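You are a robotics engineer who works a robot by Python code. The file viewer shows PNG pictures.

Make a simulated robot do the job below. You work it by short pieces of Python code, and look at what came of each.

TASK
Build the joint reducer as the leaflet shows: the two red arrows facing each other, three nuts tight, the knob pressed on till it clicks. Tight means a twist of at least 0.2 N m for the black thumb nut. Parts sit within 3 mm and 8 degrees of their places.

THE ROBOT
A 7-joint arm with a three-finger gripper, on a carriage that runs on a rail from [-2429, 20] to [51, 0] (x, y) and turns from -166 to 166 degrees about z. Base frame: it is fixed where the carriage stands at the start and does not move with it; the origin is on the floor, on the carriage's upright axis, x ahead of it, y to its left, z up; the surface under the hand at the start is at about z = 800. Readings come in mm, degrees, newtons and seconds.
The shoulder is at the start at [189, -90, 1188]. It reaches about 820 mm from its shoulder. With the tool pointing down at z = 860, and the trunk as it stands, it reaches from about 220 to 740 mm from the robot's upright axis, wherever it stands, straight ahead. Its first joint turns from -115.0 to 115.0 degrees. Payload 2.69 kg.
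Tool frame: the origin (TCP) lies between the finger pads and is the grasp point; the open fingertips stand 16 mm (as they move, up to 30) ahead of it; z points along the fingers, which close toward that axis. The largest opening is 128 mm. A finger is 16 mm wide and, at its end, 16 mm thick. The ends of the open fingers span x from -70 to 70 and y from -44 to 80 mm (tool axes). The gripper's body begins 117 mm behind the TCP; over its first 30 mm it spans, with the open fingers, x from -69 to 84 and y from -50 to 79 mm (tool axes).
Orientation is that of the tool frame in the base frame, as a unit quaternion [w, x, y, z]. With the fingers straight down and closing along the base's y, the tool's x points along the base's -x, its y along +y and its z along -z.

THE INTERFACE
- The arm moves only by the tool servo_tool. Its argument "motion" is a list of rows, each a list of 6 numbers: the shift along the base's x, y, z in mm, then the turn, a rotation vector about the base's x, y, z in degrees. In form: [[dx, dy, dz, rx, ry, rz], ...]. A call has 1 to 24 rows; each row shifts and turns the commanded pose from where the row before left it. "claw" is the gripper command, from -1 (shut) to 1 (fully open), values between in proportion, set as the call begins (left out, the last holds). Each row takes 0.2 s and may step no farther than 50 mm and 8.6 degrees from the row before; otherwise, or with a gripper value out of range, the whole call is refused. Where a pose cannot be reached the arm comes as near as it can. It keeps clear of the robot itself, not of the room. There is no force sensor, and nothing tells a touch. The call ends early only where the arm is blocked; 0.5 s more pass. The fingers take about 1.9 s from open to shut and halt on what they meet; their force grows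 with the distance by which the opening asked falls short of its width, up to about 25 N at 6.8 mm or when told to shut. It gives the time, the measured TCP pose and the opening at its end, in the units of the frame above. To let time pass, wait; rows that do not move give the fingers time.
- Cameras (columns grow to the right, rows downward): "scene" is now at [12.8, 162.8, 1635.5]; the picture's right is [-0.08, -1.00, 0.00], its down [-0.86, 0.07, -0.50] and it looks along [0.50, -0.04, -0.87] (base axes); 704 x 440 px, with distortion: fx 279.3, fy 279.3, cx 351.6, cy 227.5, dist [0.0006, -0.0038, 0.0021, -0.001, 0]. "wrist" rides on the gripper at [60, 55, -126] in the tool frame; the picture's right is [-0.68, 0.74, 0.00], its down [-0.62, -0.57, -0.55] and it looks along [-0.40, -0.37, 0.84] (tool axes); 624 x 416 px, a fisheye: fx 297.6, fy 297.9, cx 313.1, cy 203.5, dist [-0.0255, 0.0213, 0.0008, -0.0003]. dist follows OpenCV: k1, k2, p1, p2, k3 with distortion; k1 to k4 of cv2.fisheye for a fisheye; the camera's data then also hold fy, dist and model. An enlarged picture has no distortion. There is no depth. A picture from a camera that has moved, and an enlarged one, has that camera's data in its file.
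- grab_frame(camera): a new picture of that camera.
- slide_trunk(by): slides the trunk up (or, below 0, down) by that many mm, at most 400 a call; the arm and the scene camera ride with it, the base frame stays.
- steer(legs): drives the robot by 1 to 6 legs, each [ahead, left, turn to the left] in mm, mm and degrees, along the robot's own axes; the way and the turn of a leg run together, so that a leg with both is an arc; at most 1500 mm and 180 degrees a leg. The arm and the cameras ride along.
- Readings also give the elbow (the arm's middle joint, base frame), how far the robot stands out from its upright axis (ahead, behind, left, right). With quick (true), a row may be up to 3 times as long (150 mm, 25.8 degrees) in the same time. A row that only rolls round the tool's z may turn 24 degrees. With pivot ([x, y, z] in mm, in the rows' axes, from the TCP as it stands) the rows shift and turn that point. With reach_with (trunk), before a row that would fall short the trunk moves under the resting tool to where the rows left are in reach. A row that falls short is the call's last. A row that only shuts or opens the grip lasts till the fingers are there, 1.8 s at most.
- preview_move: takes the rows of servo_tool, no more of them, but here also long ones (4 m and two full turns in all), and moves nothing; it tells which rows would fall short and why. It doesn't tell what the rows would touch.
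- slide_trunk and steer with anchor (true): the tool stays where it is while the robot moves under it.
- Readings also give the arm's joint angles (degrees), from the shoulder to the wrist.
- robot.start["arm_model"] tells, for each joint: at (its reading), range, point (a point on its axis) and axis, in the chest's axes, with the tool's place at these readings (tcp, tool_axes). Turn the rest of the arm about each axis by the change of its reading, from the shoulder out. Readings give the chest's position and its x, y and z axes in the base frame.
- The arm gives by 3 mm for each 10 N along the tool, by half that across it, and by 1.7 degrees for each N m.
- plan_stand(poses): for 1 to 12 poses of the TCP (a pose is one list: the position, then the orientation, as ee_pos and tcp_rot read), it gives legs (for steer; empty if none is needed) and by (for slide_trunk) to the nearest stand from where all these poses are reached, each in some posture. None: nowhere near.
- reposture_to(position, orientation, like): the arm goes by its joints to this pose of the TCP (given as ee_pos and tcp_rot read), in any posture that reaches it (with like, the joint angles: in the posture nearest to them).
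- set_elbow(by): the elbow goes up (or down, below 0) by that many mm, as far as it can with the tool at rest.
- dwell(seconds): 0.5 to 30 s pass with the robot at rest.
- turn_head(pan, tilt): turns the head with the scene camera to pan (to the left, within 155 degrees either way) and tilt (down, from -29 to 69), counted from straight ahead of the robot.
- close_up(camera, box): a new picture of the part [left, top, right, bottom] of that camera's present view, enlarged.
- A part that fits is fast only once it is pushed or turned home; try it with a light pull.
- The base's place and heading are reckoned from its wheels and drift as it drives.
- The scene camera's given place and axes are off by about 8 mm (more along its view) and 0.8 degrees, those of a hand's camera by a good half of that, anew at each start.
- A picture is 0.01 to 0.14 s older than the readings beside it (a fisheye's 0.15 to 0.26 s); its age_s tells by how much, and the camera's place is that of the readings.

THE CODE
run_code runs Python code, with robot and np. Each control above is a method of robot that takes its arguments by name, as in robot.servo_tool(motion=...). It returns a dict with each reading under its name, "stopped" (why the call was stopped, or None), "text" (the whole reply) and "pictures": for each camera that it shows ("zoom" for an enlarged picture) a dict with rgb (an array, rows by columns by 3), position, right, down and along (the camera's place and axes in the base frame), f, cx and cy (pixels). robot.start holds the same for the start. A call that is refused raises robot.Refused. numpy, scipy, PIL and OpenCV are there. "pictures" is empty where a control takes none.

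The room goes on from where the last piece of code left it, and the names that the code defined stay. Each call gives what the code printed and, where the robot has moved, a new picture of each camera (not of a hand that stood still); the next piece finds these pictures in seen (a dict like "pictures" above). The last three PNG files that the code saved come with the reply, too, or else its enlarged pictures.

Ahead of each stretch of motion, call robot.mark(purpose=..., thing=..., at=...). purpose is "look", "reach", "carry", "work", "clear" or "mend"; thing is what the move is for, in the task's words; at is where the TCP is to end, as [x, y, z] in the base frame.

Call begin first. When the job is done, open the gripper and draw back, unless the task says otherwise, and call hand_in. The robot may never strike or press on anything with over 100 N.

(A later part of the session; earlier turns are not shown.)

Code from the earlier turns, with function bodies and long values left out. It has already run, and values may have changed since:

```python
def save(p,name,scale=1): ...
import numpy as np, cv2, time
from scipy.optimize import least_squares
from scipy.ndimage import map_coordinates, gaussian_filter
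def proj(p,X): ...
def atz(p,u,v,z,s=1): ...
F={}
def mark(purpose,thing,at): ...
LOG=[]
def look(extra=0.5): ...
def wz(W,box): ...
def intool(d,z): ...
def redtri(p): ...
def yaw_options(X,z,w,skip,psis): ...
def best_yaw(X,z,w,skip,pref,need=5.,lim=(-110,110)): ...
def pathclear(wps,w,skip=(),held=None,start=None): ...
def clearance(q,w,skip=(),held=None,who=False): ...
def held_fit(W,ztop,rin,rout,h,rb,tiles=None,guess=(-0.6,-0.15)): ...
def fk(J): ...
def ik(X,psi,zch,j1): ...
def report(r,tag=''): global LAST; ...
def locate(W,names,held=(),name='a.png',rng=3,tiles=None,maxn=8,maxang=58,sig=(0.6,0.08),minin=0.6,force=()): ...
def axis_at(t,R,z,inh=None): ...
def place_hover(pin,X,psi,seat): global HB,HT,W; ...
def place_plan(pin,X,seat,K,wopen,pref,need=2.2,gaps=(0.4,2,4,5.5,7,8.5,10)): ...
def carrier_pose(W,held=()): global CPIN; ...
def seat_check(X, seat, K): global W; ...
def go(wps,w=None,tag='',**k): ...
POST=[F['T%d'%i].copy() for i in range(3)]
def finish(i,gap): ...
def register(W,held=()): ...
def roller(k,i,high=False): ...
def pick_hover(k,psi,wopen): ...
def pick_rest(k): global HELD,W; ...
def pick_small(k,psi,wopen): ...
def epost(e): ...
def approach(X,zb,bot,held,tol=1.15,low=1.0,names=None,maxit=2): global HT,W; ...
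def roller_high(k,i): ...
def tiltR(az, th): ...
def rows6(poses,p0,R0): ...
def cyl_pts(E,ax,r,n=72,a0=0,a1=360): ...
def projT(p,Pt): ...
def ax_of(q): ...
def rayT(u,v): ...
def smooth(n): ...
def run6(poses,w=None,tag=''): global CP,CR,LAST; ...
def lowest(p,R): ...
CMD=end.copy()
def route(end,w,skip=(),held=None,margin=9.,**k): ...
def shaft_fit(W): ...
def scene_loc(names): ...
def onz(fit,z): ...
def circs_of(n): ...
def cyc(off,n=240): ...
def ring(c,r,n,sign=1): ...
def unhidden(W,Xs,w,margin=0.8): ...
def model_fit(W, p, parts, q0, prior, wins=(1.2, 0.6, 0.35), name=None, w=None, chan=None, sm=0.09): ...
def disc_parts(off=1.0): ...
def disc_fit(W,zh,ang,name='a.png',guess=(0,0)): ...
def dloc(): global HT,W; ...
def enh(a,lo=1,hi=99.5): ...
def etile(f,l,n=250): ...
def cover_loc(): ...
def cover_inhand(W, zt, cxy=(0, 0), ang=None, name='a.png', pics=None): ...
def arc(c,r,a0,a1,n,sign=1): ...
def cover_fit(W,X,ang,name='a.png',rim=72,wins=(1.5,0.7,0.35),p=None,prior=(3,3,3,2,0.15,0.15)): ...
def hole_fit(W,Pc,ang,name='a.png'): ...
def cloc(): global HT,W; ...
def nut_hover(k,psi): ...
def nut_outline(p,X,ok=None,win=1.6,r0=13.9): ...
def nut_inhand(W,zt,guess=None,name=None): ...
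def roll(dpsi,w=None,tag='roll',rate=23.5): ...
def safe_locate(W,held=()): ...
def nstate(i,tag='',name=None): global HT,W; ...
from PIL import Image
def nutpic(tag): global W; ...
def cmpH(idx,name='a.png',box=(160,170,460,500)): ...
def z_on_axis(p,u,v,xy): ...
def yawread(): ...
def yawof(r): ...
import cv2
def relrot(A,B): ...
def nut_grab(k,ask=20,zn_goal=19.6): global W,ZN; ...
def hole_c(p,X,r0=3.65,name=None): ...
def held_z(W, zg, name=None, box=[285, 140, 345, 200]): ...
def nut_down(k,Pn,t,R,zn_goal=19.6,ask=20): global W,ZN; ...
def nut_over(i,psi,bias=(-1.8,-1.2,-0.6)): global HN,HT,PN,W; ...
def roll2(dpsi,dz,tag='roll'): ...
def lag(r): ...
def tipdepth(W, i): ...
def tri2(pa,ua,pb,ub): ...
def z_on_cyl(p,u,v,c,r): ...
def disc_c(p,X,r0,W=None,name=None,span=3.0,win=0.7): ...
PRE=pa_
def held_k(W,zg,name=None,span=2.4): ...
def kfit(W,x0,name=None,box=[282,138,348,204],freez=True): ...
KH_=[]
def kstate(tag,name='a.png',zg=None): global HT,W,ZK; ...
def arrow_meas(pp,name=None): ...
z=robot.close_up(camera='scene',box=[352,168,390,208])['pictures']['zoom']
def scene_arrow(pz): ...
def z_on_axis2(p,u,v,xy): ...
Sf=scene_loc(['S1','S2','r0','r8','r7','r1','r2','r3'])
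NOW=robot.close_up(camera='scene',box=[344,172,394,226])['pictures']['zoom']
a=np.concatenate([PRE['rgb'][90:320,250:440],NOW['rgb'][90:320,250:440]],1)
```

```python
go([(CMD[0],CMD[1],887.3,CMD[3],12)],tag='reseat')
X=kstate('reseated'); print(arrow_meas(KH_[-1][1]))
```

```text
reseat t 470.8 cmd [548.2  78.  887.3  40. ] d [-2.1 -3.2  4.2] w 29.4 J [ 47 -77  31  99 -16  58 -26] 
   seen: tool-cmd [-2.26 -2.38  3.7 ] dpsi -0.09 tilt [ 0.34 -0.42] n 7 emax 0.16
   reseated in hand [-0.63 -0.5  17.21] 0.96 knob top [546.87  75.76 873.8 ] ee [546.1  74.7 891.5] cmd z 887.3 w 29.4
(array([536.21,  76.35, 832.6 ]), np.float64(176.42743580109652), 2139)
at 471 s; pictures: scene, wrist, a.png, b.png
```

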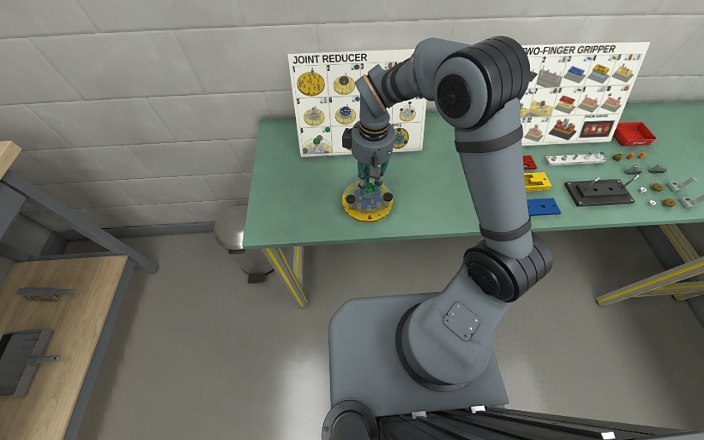

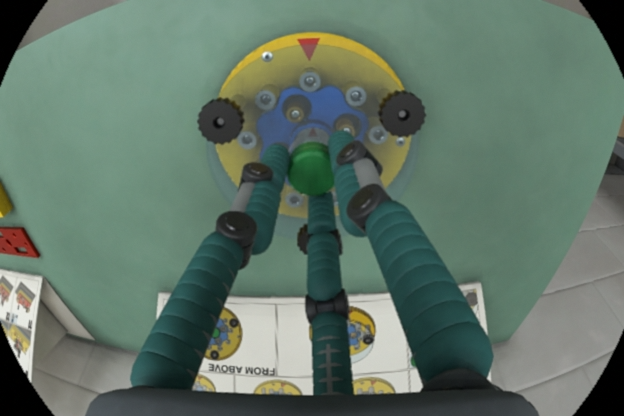

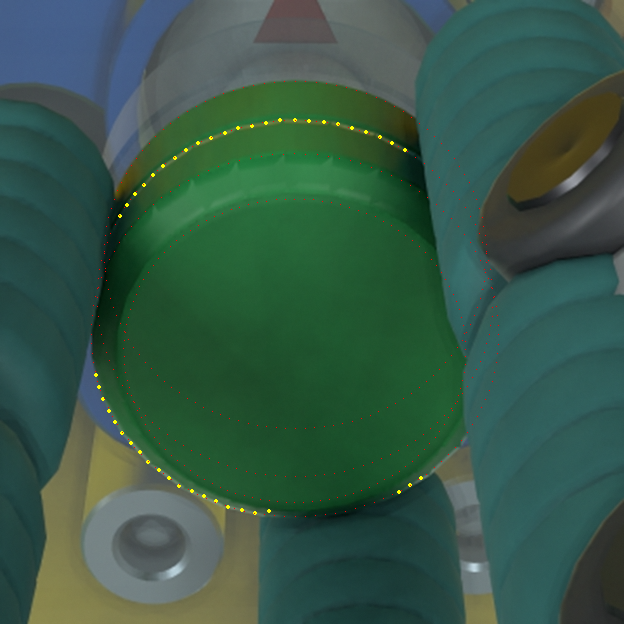

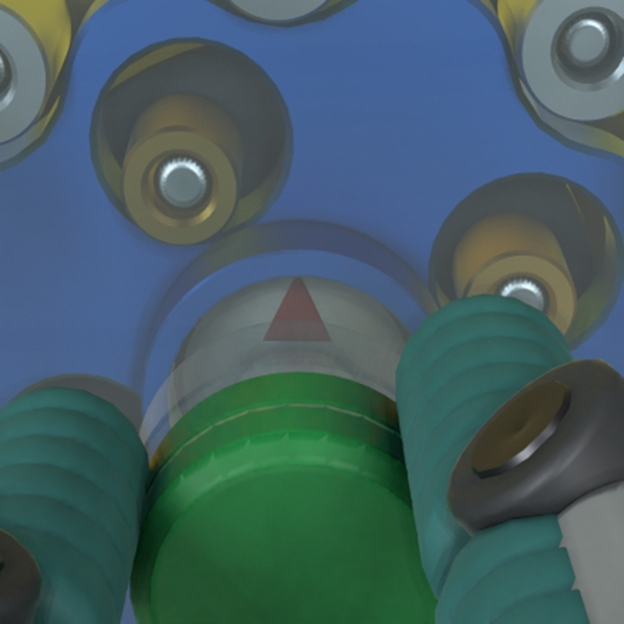

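```python
mark('clear','green knob',[505,-45,1000])
go([(CMD[0],CMD[1],891.3,CMD[3],20)],w=46,tag='let go')
print(LOG[-1][5])
assert LOG[-1][5]>40
go([(CMD[0],CMD[1],945,CMD[3],110,20),(505,-45,1000,CMD[3],200)],w=60,tag='draw back')
W=look()
Sf=scene_loc(['S1','S2','r0','r8','r7','r1','r2','r3'])
END=robot.close_up(camera='scene',box=[338,165,398,227])['pictures']['zoom']; END['cam']='scene'; END['pose']=Sf['pose']; save(END,'a.png')
print('arrow z now',scene_arrow(END),'before',scene_arrow(PRE))
```

```text
let go t 472.0 cmd [548.2  78.  891.3  40. ] d [-2.9 -4.1 -0.8] w 45.7 J [ 47 -76  32  98 -16  59 -26] 
45.7
draw back t 474.3 cmd [ 505.  -45. 1000.   40.] d [-2.4 -4.5 -2.2] w 59.8 J [ 55 -70  11 103 -22  78 -48] 
   scene [-0.01  0.   -0.08 -0.   -0.   -0.01] 5 0.18
arrow z now ((np.float64(833.55), np.float64(0.31)), np.float64(16.097014444386154)) before ((np.float64(833.9), np.float64(0.29)), np.float64(16.82815409537792))
at 475 s; pictures: scene, wrist, a.png
```

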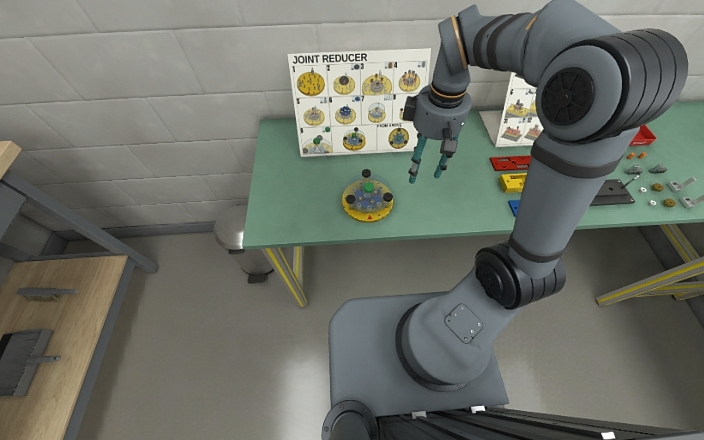

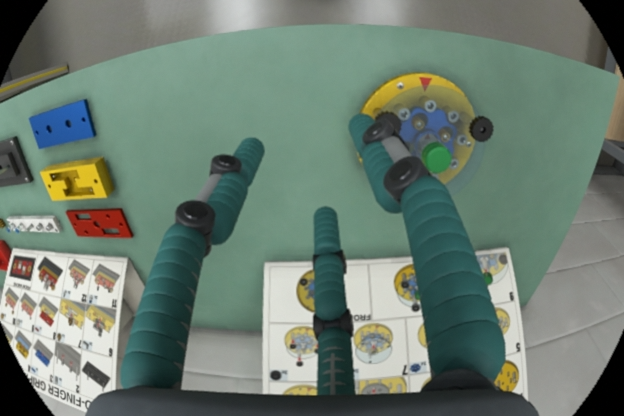

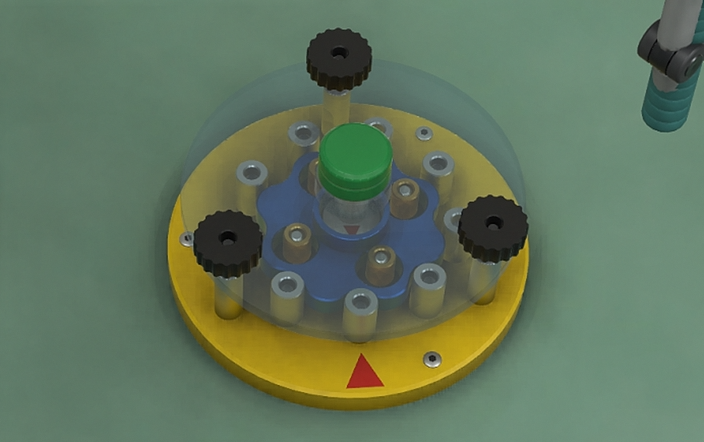

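```python
L1=robot.close_up(camera='scene',box=[336,123,372,155])['pictures']['zoom']; Image.fromarray(L1['rgb'][:,130:580]).resize((900,880),Image.LANCZOS).save('a.png')
L2=robot.close_up(camera='scene',box=[382,122,416,154])['pictures']['zoom']; save(L2,'b.png')
HT=safe_locate(W); pe=wz(W,[365,65,505,200]); save(pe,'c.png')
print('knob top (scene)',disc_c(END,np.array([546.8,76,873.7]),12.5,span=1.5))
```

```text
seen: tool-cmd [-2.12 -4.42 -2.1 ] dpsi -0.04 tilt [0.   0.14] n 7 emax 0.27
knob top (scene) (array([546.89,  75.64, 873.7 ]), np.float64(12.75171137129597), np.float64(0.6666666666666666))
at 475 s; pictures: a.png, b.png, c.png
```

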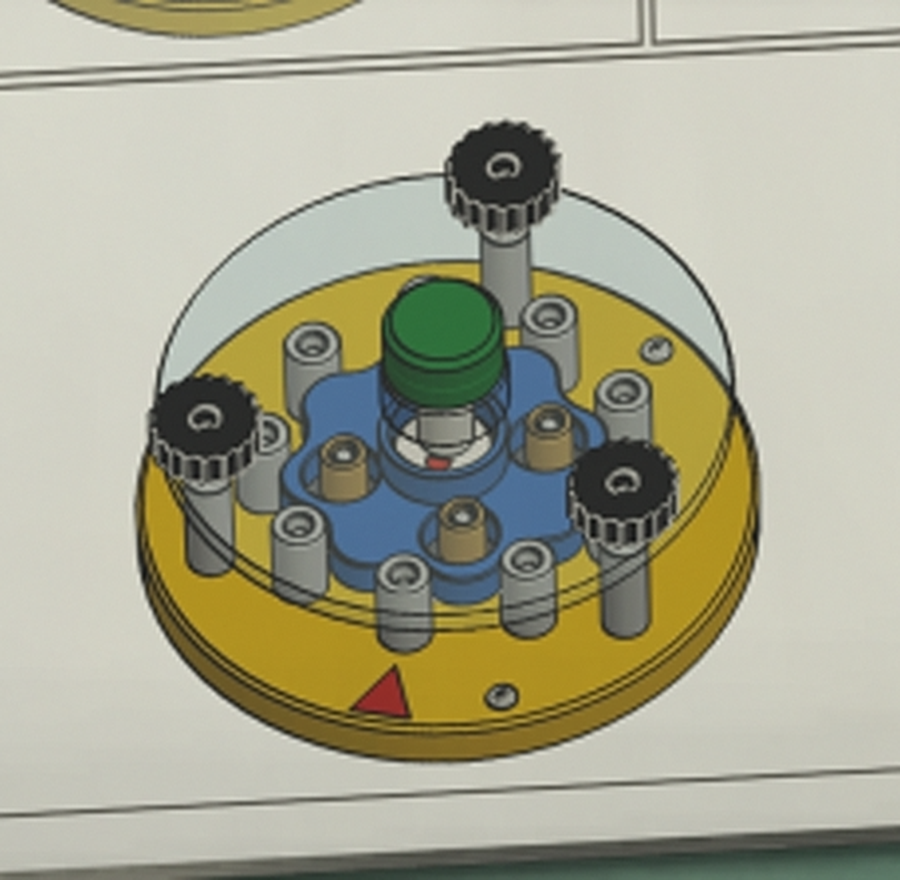

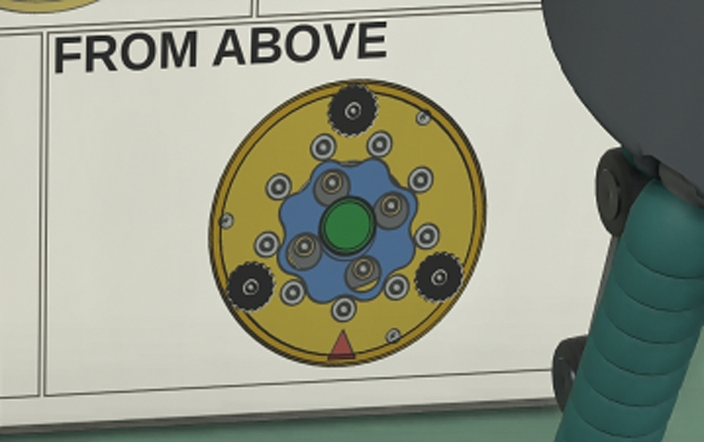

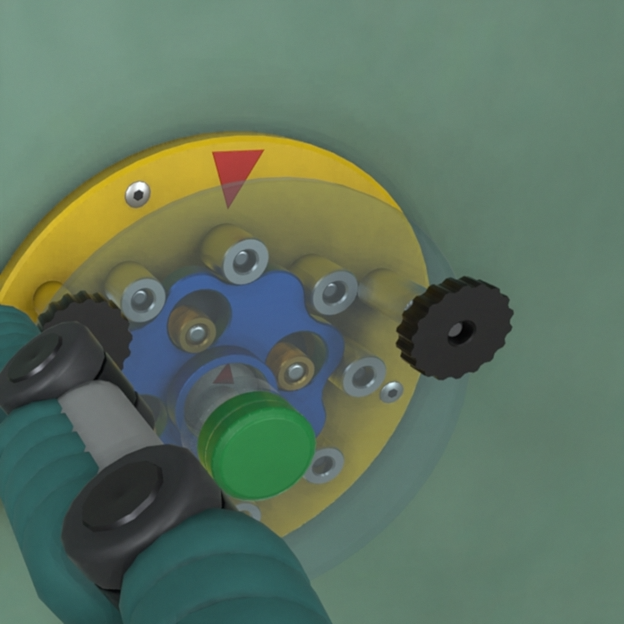

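```python
pts=[(F['r0'],(404,575)),(F['r1'],(528,559)),(F['r8'],(299,524)),(F['r6'],(312,342)),(F['r4'],(549,315)),(F['r3'],(624,390)),(F['b0'],(462,515)),(F['b3'],(343,452)),(F['b1'],(548,422)),
     (F['S2'],(501,694)),(F['S3'],(657,349)),(np.r_[POST[0][:2],860.7],(623,482)),(np.r_[POST[1][:2],860.7],(503,166)),(np.r_[POST[2][:2],860.7],(205,417))]
A=np.array([p for p,_ in pts])-[546.8,76,835]; U=np.array([u for _,u in pts],float)
def prj(m,A): return (A@m[:6].reshape(2,3).T+m[6:8])/(1+A@m[8:11])[:,None]
M0=np.linalg.lstsq(np.c_[A,np.ones(len(A))],U,rcond=None)[0]
s=least_squares(lambda m:(prj(m,A)-U).ravel(),np.r_[M0[:3].T.ravel(),M0[3],0,0,0],x_scale='jac'); print(np.abs(s.fun).max(),s.fun.std())
zs=np.arange(865,885,0.1); P=prj(s.x,np.c_[0*zs,0*zs,zs-835]); d=np.linalg.norm(P-[442,317],axis=1); print('leaflet knob top z',zs[d.argmin()],d.min())
from PIL import ImageDraw
I=Image.open('a.png').convert('RGB'); dr=ImageDraw.Draw(I); th=np.radians(np.arange(0,360,5.))
for rr,z in ((12.42,873.7),(15,871.7),(15,865.7),(15,857.7)):
    for u,v in prj(s.x,np.c_[rr*np.cos(th),rr*np.sin(th),np.full(len(th),z-835)]): dr.point((u,v),fill=(255,0,255))
I.crop((340,240,560,480)).resize((880,960),Image.LANCZOS).save('b.png')
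```

```text
2.6830082493656846 1.1330061060733867
leaflet knob top z 874.4000000000021 0.4244861583116717
at 475 s; pictures: b.png
```

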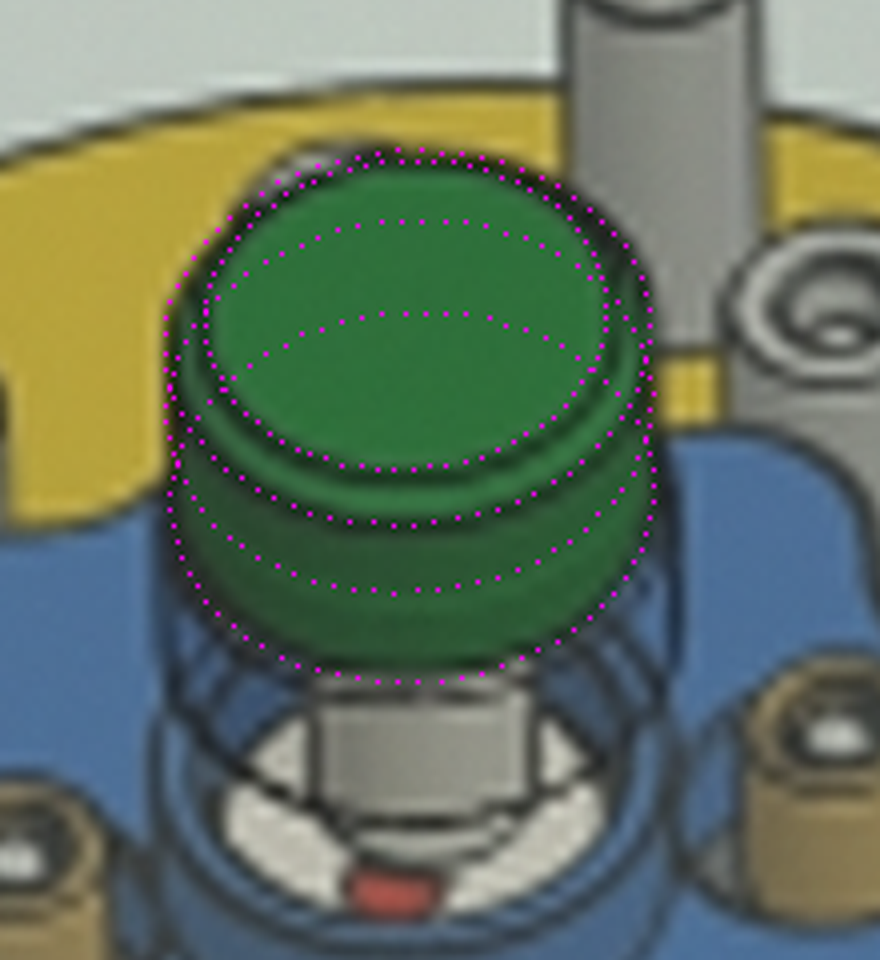

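Request:
hand_in()

```text
Handed in.
```

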